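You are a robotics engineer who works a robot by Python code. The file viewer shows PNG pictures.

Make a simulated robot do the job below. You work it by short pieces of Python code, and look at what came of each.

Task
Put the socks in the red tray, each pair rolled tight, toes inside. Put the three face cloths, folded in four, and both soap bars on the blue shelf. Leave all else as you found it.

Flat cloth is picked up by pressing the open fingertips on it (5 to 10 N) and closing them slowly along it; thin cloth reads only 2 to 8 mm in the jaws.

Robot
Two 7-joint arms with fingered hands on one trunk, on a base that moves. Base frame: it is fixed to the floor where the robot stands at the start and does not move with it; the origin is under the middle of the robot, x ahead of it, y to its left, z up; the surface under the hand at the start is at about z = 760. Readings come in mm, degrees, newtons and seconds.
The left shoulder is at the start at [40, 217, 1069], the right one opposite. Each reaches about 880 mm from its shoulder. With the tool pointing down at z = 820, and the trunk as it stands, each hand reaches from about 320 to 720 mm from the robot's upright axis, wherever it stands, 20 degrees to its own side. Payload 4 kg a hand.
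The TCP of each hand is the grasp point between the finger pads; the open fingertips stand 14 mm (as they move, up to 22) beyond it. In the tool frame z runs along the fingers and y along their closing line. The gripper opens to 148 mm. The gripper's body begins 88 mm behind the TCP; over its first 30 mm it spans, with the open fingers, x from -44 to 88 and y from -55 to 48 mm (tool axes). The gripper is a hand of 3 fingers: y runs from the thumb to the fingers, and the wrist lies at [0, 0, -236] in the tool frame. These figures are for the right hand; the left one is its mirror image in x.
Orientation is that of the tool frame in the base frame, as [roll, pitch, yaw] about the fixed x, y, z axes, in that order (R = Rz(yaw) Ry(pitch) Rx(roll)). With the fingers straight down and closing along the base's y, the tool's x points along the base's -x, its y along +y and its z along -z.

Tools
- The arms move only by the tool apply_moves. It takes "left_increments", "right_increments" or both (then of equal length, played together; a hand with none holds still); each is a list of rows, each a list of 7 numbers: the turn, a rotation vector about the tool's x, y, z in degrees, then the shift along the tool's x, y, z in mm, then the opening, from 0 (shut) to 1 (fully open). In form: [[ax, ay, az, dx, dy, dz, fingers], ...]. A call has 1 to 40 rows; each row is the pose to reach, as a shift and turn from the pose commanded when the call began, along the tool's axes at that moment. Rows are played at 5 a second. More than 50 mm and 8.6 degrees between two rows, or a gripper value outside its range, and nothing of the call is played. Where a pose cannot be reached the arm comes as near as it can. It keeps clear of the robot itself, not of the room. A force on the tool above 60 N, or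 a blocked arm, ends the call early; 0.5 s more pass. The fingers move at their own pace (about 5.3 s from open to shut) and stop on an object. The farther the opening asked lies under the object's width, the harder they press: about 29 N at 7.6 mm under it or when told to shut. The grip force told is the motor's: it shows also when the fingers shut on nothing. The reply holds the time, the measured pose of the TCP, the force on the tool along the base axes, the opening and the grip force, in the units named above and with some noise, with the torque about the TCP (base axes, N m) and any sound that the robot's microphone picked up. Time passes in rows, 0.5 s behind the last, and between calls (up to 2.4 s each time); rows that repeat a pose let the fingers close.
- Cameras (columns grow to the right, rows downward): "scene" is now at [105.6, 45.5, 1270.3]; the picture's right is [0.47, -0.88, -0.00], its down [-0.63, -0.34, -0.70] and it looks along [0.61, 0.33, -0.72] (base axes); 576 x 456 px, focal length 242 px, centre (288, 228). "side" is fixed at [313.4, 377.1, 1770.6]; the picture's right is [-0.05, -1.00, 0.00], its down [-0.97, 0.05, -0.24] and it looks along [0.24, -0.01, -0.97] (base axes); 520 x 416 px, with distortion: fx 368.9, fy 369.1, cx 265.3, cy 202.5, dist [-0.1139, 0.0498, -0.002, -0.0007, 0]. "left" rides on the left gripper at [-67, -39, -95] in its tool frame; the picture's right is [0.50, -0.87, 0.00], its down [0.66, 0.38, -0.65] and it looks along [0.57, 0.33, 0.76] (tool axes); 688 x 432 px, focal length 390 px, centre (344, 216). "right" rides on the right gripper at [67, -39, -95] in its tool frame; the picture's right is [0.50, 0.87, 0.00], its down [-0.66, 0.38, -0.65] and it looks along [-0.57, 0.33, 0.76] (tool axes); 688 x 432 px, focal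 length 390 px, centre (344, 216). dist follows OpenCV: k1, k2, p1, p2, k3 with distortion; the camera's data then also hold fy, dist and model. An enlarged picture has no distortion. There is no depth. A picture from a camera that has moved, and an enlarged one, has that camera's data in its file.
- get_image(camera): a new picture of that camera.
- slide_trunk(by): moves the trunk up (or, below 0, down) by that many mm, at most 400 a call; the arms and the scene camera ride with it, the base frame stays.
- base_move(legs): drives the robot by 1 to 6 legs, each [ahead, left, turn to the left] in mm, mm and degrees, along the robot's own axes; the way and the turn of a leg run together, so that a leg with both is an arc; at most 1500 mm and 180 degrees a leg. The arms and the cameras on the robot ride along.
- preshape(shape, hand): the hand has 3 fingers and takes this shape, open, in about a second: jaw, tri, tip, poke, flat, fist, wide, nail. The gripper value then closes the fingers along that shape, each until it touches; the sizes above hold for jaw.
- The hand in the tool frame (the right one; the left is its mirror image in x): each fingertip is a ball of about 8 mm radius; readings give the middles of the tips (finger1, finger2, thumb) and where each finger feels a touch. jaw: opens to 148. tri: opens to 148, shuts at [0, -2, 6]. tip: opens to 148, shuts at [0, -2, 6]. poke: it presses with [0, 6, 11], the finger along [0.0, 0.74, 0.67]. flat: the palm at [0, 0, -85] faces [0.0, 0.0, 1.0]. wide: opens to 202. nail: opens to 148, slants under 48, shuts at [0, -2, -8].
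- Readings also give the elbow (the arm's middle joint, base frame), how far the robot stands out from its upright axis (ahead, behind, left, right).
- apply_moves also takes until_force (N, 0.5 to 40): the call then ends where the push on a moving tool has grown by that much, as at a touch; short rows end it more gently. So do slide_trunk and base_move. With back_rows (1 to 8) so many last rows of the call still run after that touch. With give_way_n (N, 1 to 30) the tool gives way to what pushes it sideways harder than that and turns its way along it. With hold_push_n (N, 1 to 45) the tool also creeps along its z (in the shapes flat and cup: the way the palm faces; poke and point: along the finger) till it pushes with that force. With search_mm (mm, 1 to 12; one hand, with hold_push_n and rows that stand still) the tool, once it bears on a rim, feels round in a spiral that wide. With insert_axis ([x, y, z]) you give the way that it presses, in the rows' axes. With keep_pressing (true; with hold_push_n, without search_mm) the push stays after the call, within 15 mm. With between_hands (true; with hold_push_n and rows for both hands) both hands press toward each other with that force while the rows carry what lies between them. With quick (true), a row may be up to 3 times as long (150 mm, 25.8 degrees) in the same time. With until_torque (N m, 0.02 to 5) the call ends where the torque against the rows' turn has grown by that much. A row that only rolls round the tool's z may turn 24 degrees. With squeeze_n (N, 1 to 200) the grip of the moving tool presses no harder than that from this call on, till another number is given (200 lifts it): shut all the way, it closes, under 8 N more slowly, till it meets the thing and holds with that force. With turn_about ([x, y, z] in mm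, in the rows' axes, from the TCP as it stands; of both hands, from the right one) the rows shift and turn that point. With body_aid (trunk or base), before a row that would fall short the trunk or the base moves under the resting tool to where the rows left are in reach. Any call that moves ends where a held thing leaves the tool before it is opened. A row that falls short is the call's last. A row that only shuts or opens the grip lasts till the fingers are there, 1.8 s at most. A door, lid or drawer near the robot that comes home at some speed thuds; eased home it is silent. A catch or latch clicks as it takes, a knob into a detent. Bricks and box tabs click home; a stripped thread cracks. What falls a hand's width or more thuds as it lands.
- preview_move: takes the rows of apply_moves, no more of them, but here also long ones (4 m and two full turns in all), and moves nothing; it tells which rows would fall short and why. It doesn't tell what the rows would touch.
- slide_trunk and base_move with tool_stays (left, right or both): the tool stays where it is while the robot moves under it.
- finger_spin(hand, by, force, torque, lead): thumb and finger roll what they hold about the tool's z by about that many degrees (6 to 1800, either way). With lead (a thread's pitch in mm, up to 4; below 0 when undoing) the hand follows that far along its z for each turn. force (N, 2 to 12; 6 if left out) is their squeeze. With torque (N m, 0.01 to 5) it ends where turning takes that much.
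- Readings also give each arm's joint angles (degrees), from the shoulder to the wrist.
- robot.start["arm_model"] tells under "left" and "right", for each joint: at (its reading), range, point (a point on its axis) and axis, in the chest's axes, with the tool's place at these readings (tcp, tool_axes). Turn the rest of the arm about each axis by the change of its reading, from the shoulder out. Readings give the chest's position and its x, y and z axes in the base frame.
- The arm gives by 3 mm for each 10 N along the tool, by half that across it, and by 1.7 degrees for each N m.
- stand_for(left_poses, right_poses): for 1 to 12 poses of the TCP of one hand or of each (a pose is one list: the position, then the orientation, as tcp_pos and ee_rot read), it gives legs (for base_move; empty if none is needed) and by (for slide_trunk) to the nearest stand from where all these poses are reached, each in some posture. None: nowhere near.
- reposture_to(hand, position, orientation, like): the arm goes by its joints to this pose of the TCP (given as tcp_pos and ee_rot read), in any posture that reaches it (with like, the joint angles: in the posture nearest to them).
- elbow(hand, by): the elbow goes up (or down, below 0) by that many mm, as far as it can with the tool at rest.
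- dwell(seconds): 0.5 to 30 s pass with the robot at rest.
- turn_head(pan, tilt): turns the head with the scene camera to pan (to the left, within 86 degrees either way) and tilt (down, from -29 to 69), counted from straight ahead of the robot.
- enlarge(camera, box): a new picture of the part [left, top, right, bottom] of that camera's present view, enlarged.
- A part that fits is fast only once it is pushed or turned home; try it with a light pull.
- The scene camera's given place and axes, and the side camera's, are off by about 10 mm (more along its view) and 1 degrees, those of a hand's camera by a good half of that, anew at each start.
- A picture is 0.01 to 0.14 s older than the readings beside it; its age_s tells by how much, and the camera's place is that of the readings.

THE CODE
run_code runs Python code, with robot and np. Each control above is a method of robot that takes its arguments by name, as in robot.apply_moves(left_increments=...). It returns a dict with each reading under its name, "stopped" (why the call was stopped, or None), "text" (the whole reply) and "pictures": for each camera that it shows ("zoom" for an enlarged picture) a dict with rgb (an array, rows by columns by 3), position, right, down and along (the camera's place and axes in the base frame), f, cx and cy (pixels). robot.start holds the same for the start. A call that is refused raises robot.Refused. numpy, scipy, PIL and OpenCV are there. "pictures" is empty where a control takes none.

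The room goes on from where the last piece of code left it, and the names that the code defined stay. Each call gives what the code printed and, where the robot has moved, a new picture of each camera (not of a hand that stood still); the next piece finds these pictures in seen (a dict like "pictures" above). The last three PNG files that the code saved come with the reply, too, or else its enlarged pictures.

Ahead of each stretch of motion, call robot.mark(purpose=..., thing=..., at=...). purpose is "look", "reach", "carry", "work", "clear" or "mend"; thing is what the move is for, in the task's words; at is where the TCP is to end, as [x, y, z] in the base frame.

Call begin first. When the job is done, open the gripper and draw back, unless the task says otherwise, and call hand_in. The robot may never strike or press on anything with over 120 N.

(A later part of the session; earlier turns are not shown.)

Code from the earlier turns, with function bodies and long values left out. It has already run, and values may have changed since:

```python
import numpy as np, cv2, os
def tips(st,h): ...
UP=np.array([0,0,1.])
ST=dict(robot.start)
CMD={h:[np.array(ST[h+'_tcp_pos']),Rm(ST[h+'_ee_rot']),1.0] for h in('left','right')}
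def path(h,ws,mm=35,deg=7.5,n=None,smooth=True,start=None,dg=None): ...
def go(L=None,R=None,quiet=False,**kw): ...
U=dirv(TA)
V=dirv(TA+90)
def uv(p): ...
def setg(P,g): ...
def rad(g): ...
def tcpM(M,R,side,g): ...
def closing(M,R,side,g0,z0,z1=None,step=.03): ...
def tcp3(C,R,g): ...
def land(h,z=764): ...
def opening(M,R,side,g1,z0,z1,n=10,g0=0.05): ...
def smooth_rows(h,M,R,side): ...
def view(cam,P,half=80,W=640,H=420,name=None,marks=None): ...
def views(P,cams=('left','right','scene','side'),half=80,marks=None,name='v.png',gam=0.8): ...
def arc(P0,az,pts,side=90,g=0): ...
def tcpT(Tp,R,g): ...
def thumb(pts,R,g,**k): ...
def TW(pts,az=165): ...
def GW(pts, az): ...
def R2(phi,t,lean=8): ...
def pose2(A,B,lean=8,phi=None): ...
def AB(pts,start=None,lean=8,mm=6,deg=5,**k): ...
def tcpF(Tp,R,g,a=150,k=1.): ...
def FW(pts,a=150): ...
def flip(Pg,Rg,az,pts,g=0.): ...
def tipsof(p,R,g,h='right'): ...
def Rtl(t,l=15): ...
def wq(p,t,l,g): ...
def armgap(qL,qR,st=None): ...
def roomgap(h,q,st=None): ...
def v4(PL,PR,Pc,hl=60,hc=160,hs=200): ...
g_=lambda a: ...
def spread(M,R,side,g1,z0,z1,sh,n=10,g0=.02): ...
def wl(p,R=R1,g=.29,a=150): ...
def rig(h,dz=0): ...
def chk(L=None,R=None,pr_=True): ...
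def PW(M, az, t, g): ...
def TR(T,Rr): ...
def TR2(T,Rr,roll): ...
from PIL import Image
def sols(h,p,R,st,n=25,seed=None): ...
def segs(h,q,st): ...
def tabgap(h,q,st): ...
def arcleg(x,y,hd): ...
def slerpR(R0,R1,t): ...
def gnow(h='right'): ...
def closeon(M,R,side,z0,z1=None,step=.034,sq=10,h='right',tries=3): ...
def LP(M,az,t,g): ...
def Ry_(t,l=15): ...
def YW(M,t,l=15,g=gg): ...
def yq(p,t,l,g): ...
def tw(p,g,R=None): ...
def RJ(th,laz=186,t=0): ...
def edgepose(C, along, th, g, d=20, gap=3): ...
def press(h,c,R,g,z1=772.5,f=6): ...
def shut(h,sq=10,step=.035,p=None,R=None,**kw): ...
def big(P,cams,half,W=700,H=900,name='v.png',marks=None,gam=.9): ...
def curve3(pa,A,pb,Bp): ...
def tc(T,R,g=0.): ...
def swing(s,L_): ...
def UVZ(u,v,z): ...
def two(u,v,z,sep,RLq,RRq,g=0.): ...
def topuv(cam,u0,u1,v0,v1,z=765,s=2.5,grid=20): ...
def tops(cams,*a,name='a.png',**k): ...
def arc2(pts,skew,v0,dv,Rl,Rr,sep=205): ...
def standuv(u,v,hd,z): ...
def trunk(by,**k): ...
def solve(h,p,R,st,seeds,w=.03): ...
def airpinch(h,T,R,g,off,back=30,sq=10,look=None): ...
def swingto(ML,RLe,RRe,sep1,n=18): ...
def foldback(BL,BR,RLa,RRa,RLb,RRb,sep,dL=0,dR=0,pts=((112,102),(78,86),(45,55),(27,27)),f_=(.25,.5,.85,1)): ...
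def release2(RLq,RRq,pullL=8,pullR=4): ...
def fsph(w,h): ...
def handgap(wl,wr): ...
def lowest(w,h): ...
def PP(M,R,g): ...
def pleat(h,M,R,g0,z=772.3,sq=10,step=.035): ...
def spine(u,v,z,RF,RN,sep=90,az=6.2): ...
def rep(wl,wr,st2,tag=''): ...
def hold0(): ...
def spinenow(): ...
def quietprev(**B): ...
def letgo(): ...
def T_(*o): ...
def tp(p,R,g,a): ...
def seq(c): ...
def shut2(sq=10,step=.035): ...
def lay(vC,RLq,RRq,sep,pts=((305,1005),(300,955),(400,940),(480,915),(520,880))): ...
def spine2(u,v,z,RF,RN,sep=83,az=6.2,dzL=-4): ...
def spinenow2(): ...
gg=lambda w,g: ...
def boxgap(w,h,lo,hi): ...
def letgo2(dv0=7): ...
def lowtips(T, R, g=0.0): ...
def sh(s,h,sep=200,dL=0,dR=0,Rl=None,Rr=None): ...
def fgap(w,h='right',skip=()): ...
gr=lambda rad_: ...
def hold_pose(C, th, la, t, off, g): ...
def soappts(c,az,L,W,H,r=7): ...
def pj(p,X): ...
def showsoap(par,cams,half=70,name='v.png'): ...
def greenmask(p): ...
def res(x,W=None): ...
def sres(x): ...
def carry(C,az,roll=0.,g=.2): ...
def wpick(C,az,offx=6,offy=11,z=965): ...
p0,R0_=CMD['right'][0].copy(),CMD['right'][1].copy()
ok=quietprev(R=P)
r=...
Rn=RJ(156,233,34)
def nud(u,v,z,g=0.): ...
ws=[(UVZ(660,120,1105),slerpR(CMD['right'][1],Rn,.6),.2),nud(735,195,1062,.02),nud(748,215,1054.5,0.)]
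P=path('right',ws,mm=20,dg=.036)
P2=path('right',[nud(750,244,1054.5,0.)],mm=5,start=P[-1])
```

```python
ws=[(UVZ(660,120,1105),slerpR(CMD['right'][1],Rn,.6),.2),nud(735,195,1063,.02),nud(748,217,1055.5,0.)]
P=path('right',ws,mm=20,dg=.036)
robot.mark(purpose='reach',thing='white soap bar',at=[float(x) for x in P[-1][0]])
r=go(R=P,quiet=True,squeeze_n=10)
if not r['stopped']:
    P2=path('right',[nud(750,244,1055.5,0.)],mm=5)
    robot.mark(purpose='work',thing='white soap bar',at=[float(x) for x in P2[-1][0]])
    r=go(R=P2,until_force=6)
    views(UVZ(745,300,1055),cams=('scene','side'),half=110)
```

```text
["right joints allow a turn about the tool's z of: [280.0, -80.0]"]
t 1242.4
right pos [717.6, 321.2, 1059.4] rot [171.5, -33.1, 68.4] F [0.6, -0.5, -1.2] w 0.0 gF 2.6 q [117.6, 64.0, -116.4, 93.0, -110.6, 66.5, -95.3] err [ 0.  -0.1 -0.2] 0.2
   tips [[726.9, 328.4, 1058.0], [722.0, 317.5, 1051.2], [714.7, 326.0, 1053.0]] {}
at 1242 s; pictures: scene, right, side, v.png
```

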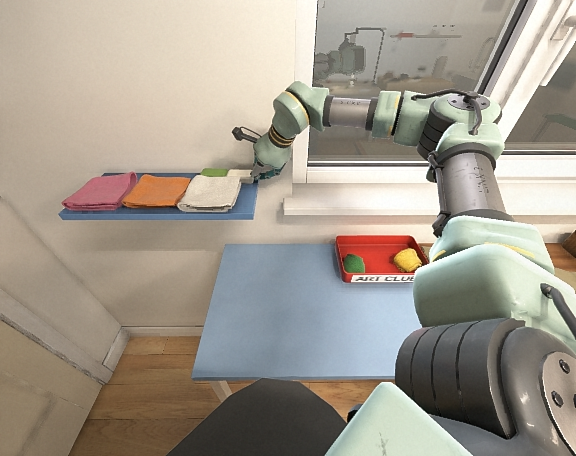

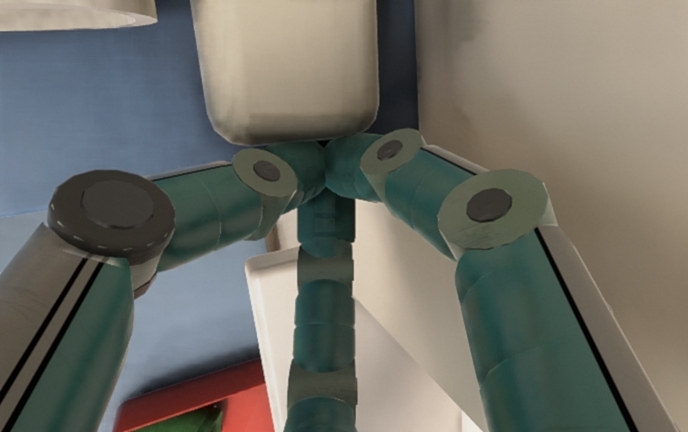

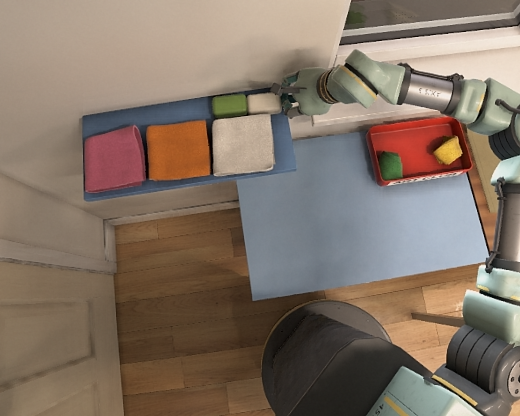

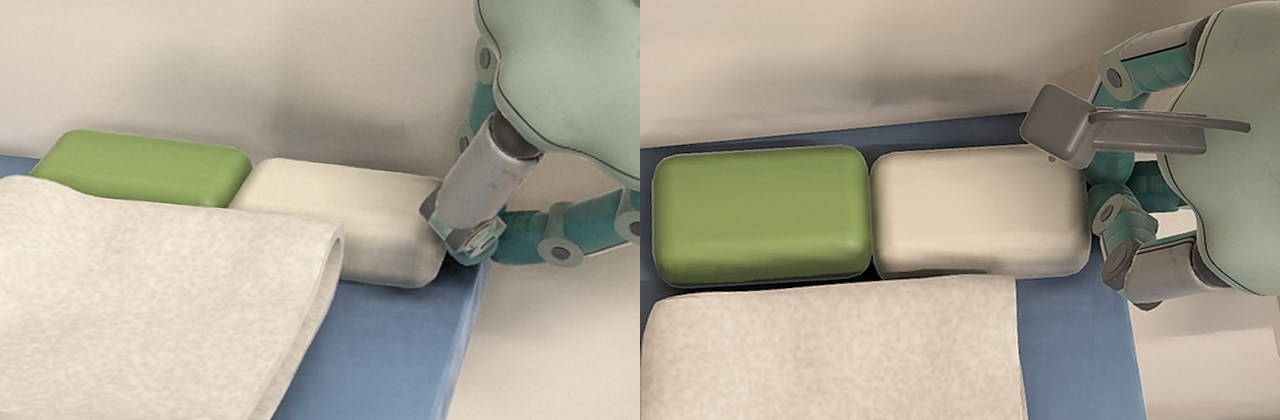

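```python
ws=[nud(740,205,1064,0.),(UVZ(660,110,1085),slerpR(Rn,RJ(140,230,18),.5),.22),(UVZ(570,20,1070),RJ(140,230,18),.45)]
P=path('right',ws,mm=24,dg=.036);ok=quietprev(R=P);print(ok,chk(R=P))
if ok=='ok':
    robot.mark(purpose='clear',thing='white soap bar',at=[float(x) for x in P[-1][0]])
    r=go(R=P)
    tops(('side',),570,810,210,720,z=1048,s=3,grid=20,name='a.png')
    views(UVZ(675,-140,790),cams=('right','scene','side'),half=170,name='v.png')
```

```text
arms (647, 'palm', 'cam', 0) room (42, 'palm', 'wall', 'right', 0) qL [  77.   72.  -49.  124. -106.  107.   35.] qR [ 139.   98. -110.  127. -131.  126. -106.]
ok (647, 42)
["right joints allow a turn about the tool's z of: [280.0, -60.0]"]
t 1245.7
right pos [564.9, 81.2, 1068.6] rot [-179.9, -18.2, 49.9] F [0.7, -0.3, -1.0] w 66.7 gF 0.1 q [141.0, 98.7, -110.8, 126.9, -131.4, 127.2, -107.3] err [ 0.4 -0.2 -1.4] 0.2
   tips [[603.5, 94.2, 1073.8], [560.0, 44.7, 1052.1], [534.8, 109.2, 1062.7]] {}
at 1246 s; pictures: scene, right, side, a.png, v.png
```

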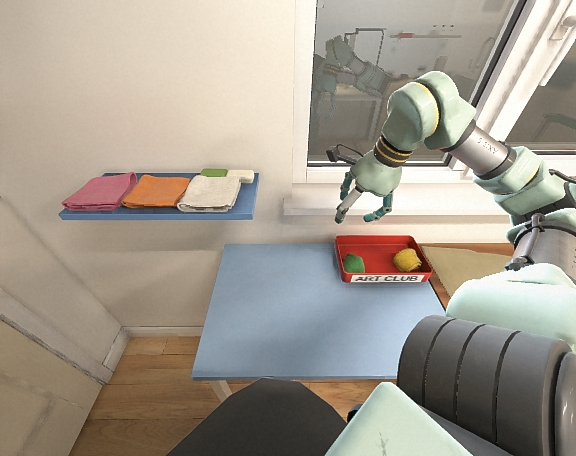

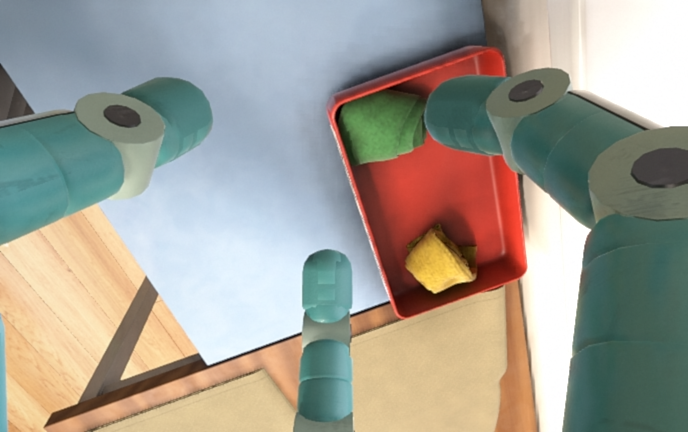

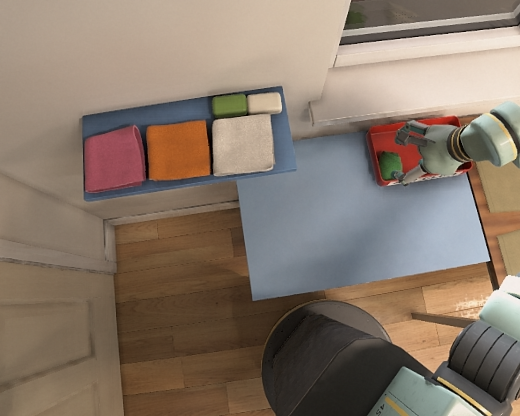

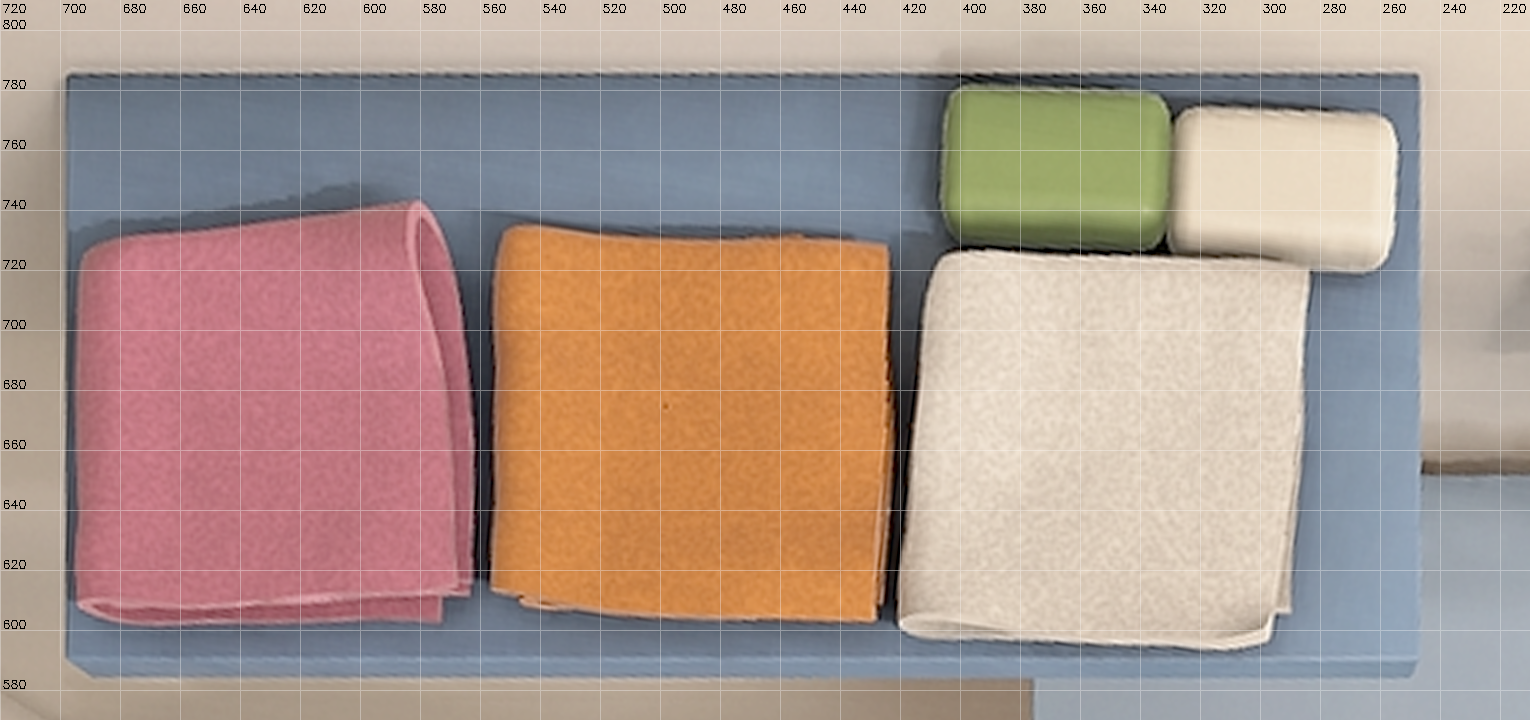

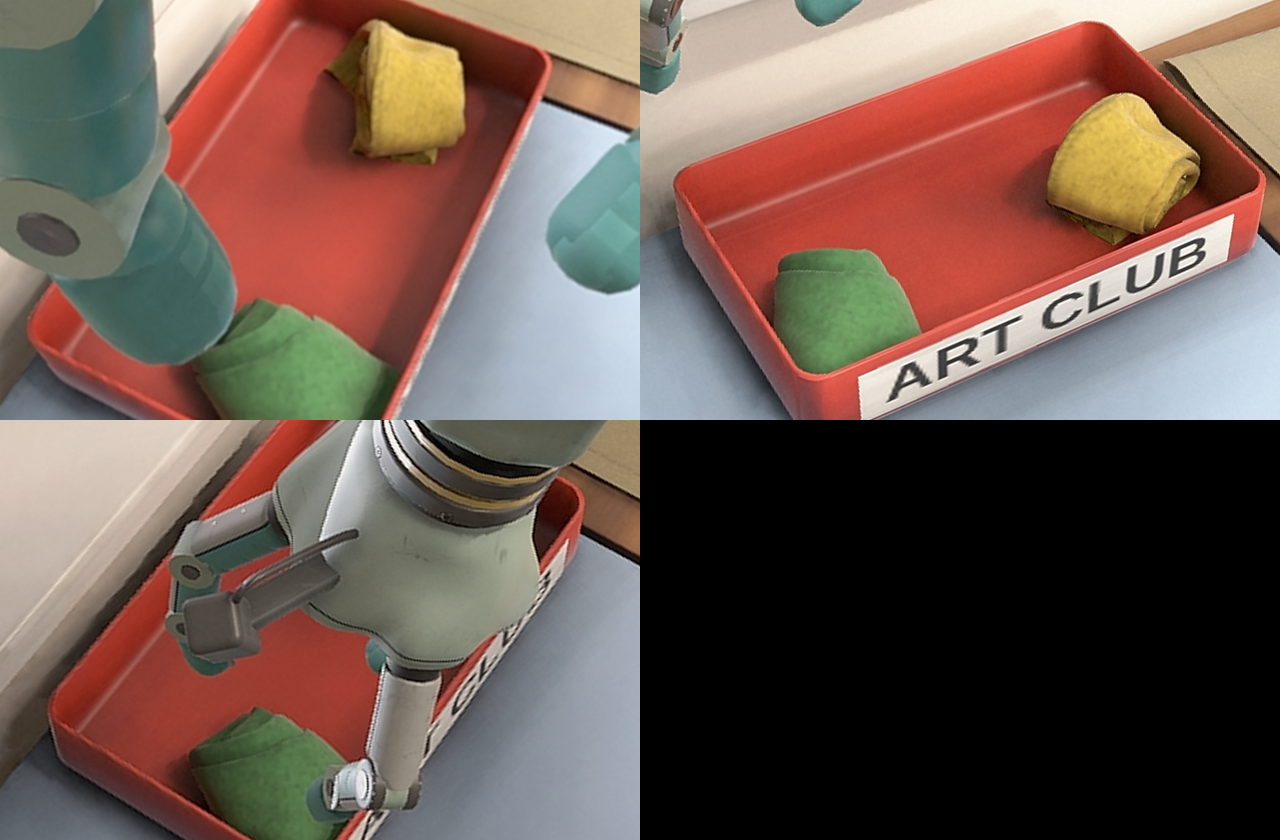

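```python
ims=[]
for P_ in(UVZ(672,-243,790),UVZ(648,-55,790)):
    ims.append(np.hstack([view(c_,P_,65,600,480)['rgb'] for c_ in('right','scene')]))
Image.fromarray(np.vstack(ims)).save('v.png')
a0=np.array(robot.start['pictures']['side']['rgb']);a1=np.array(robot.get_image(camera='side')['pictures']['side']['rgb'])
Image.fromarray(np.hstack([a0,a1])).resize((1872,749)).save('b.png')
print(ST['left_grip_width'], ST['right_grip_width'])
```

```text
42.9 66.7
at 1246 s; pictures: v.png, b.png
```

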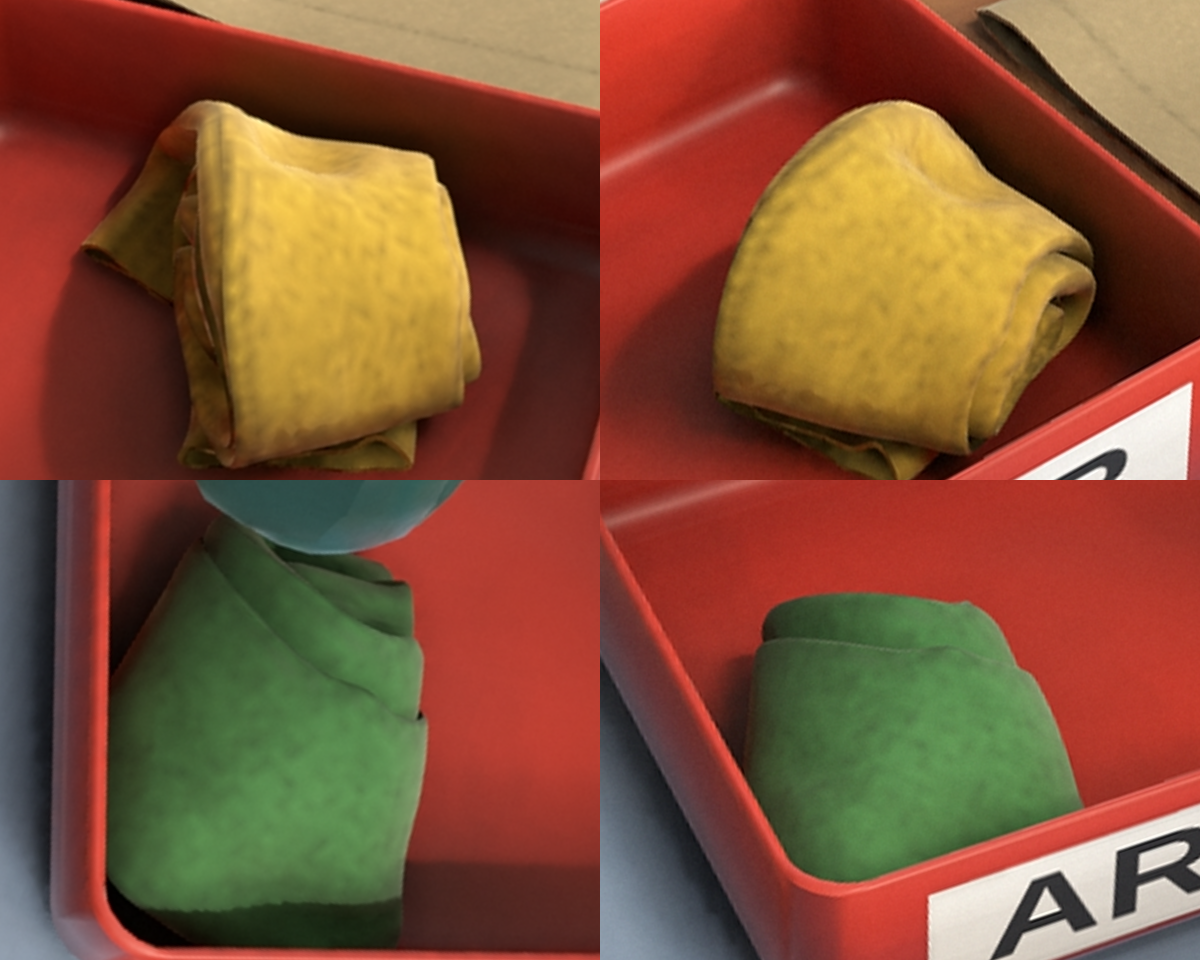

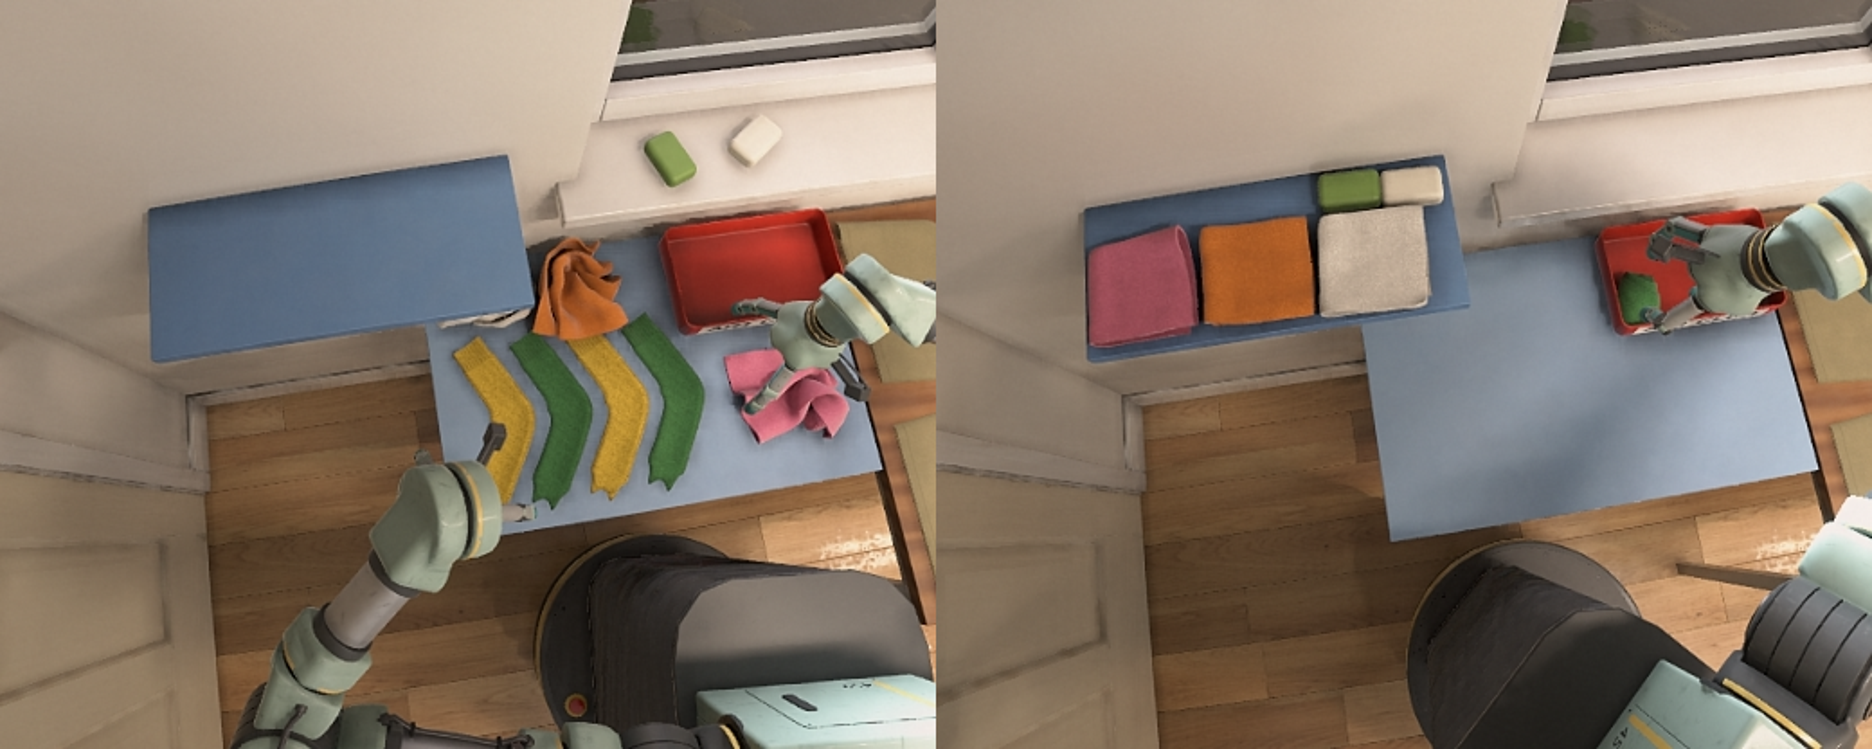

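Request:
hand_in()

```text
Handed in.
```

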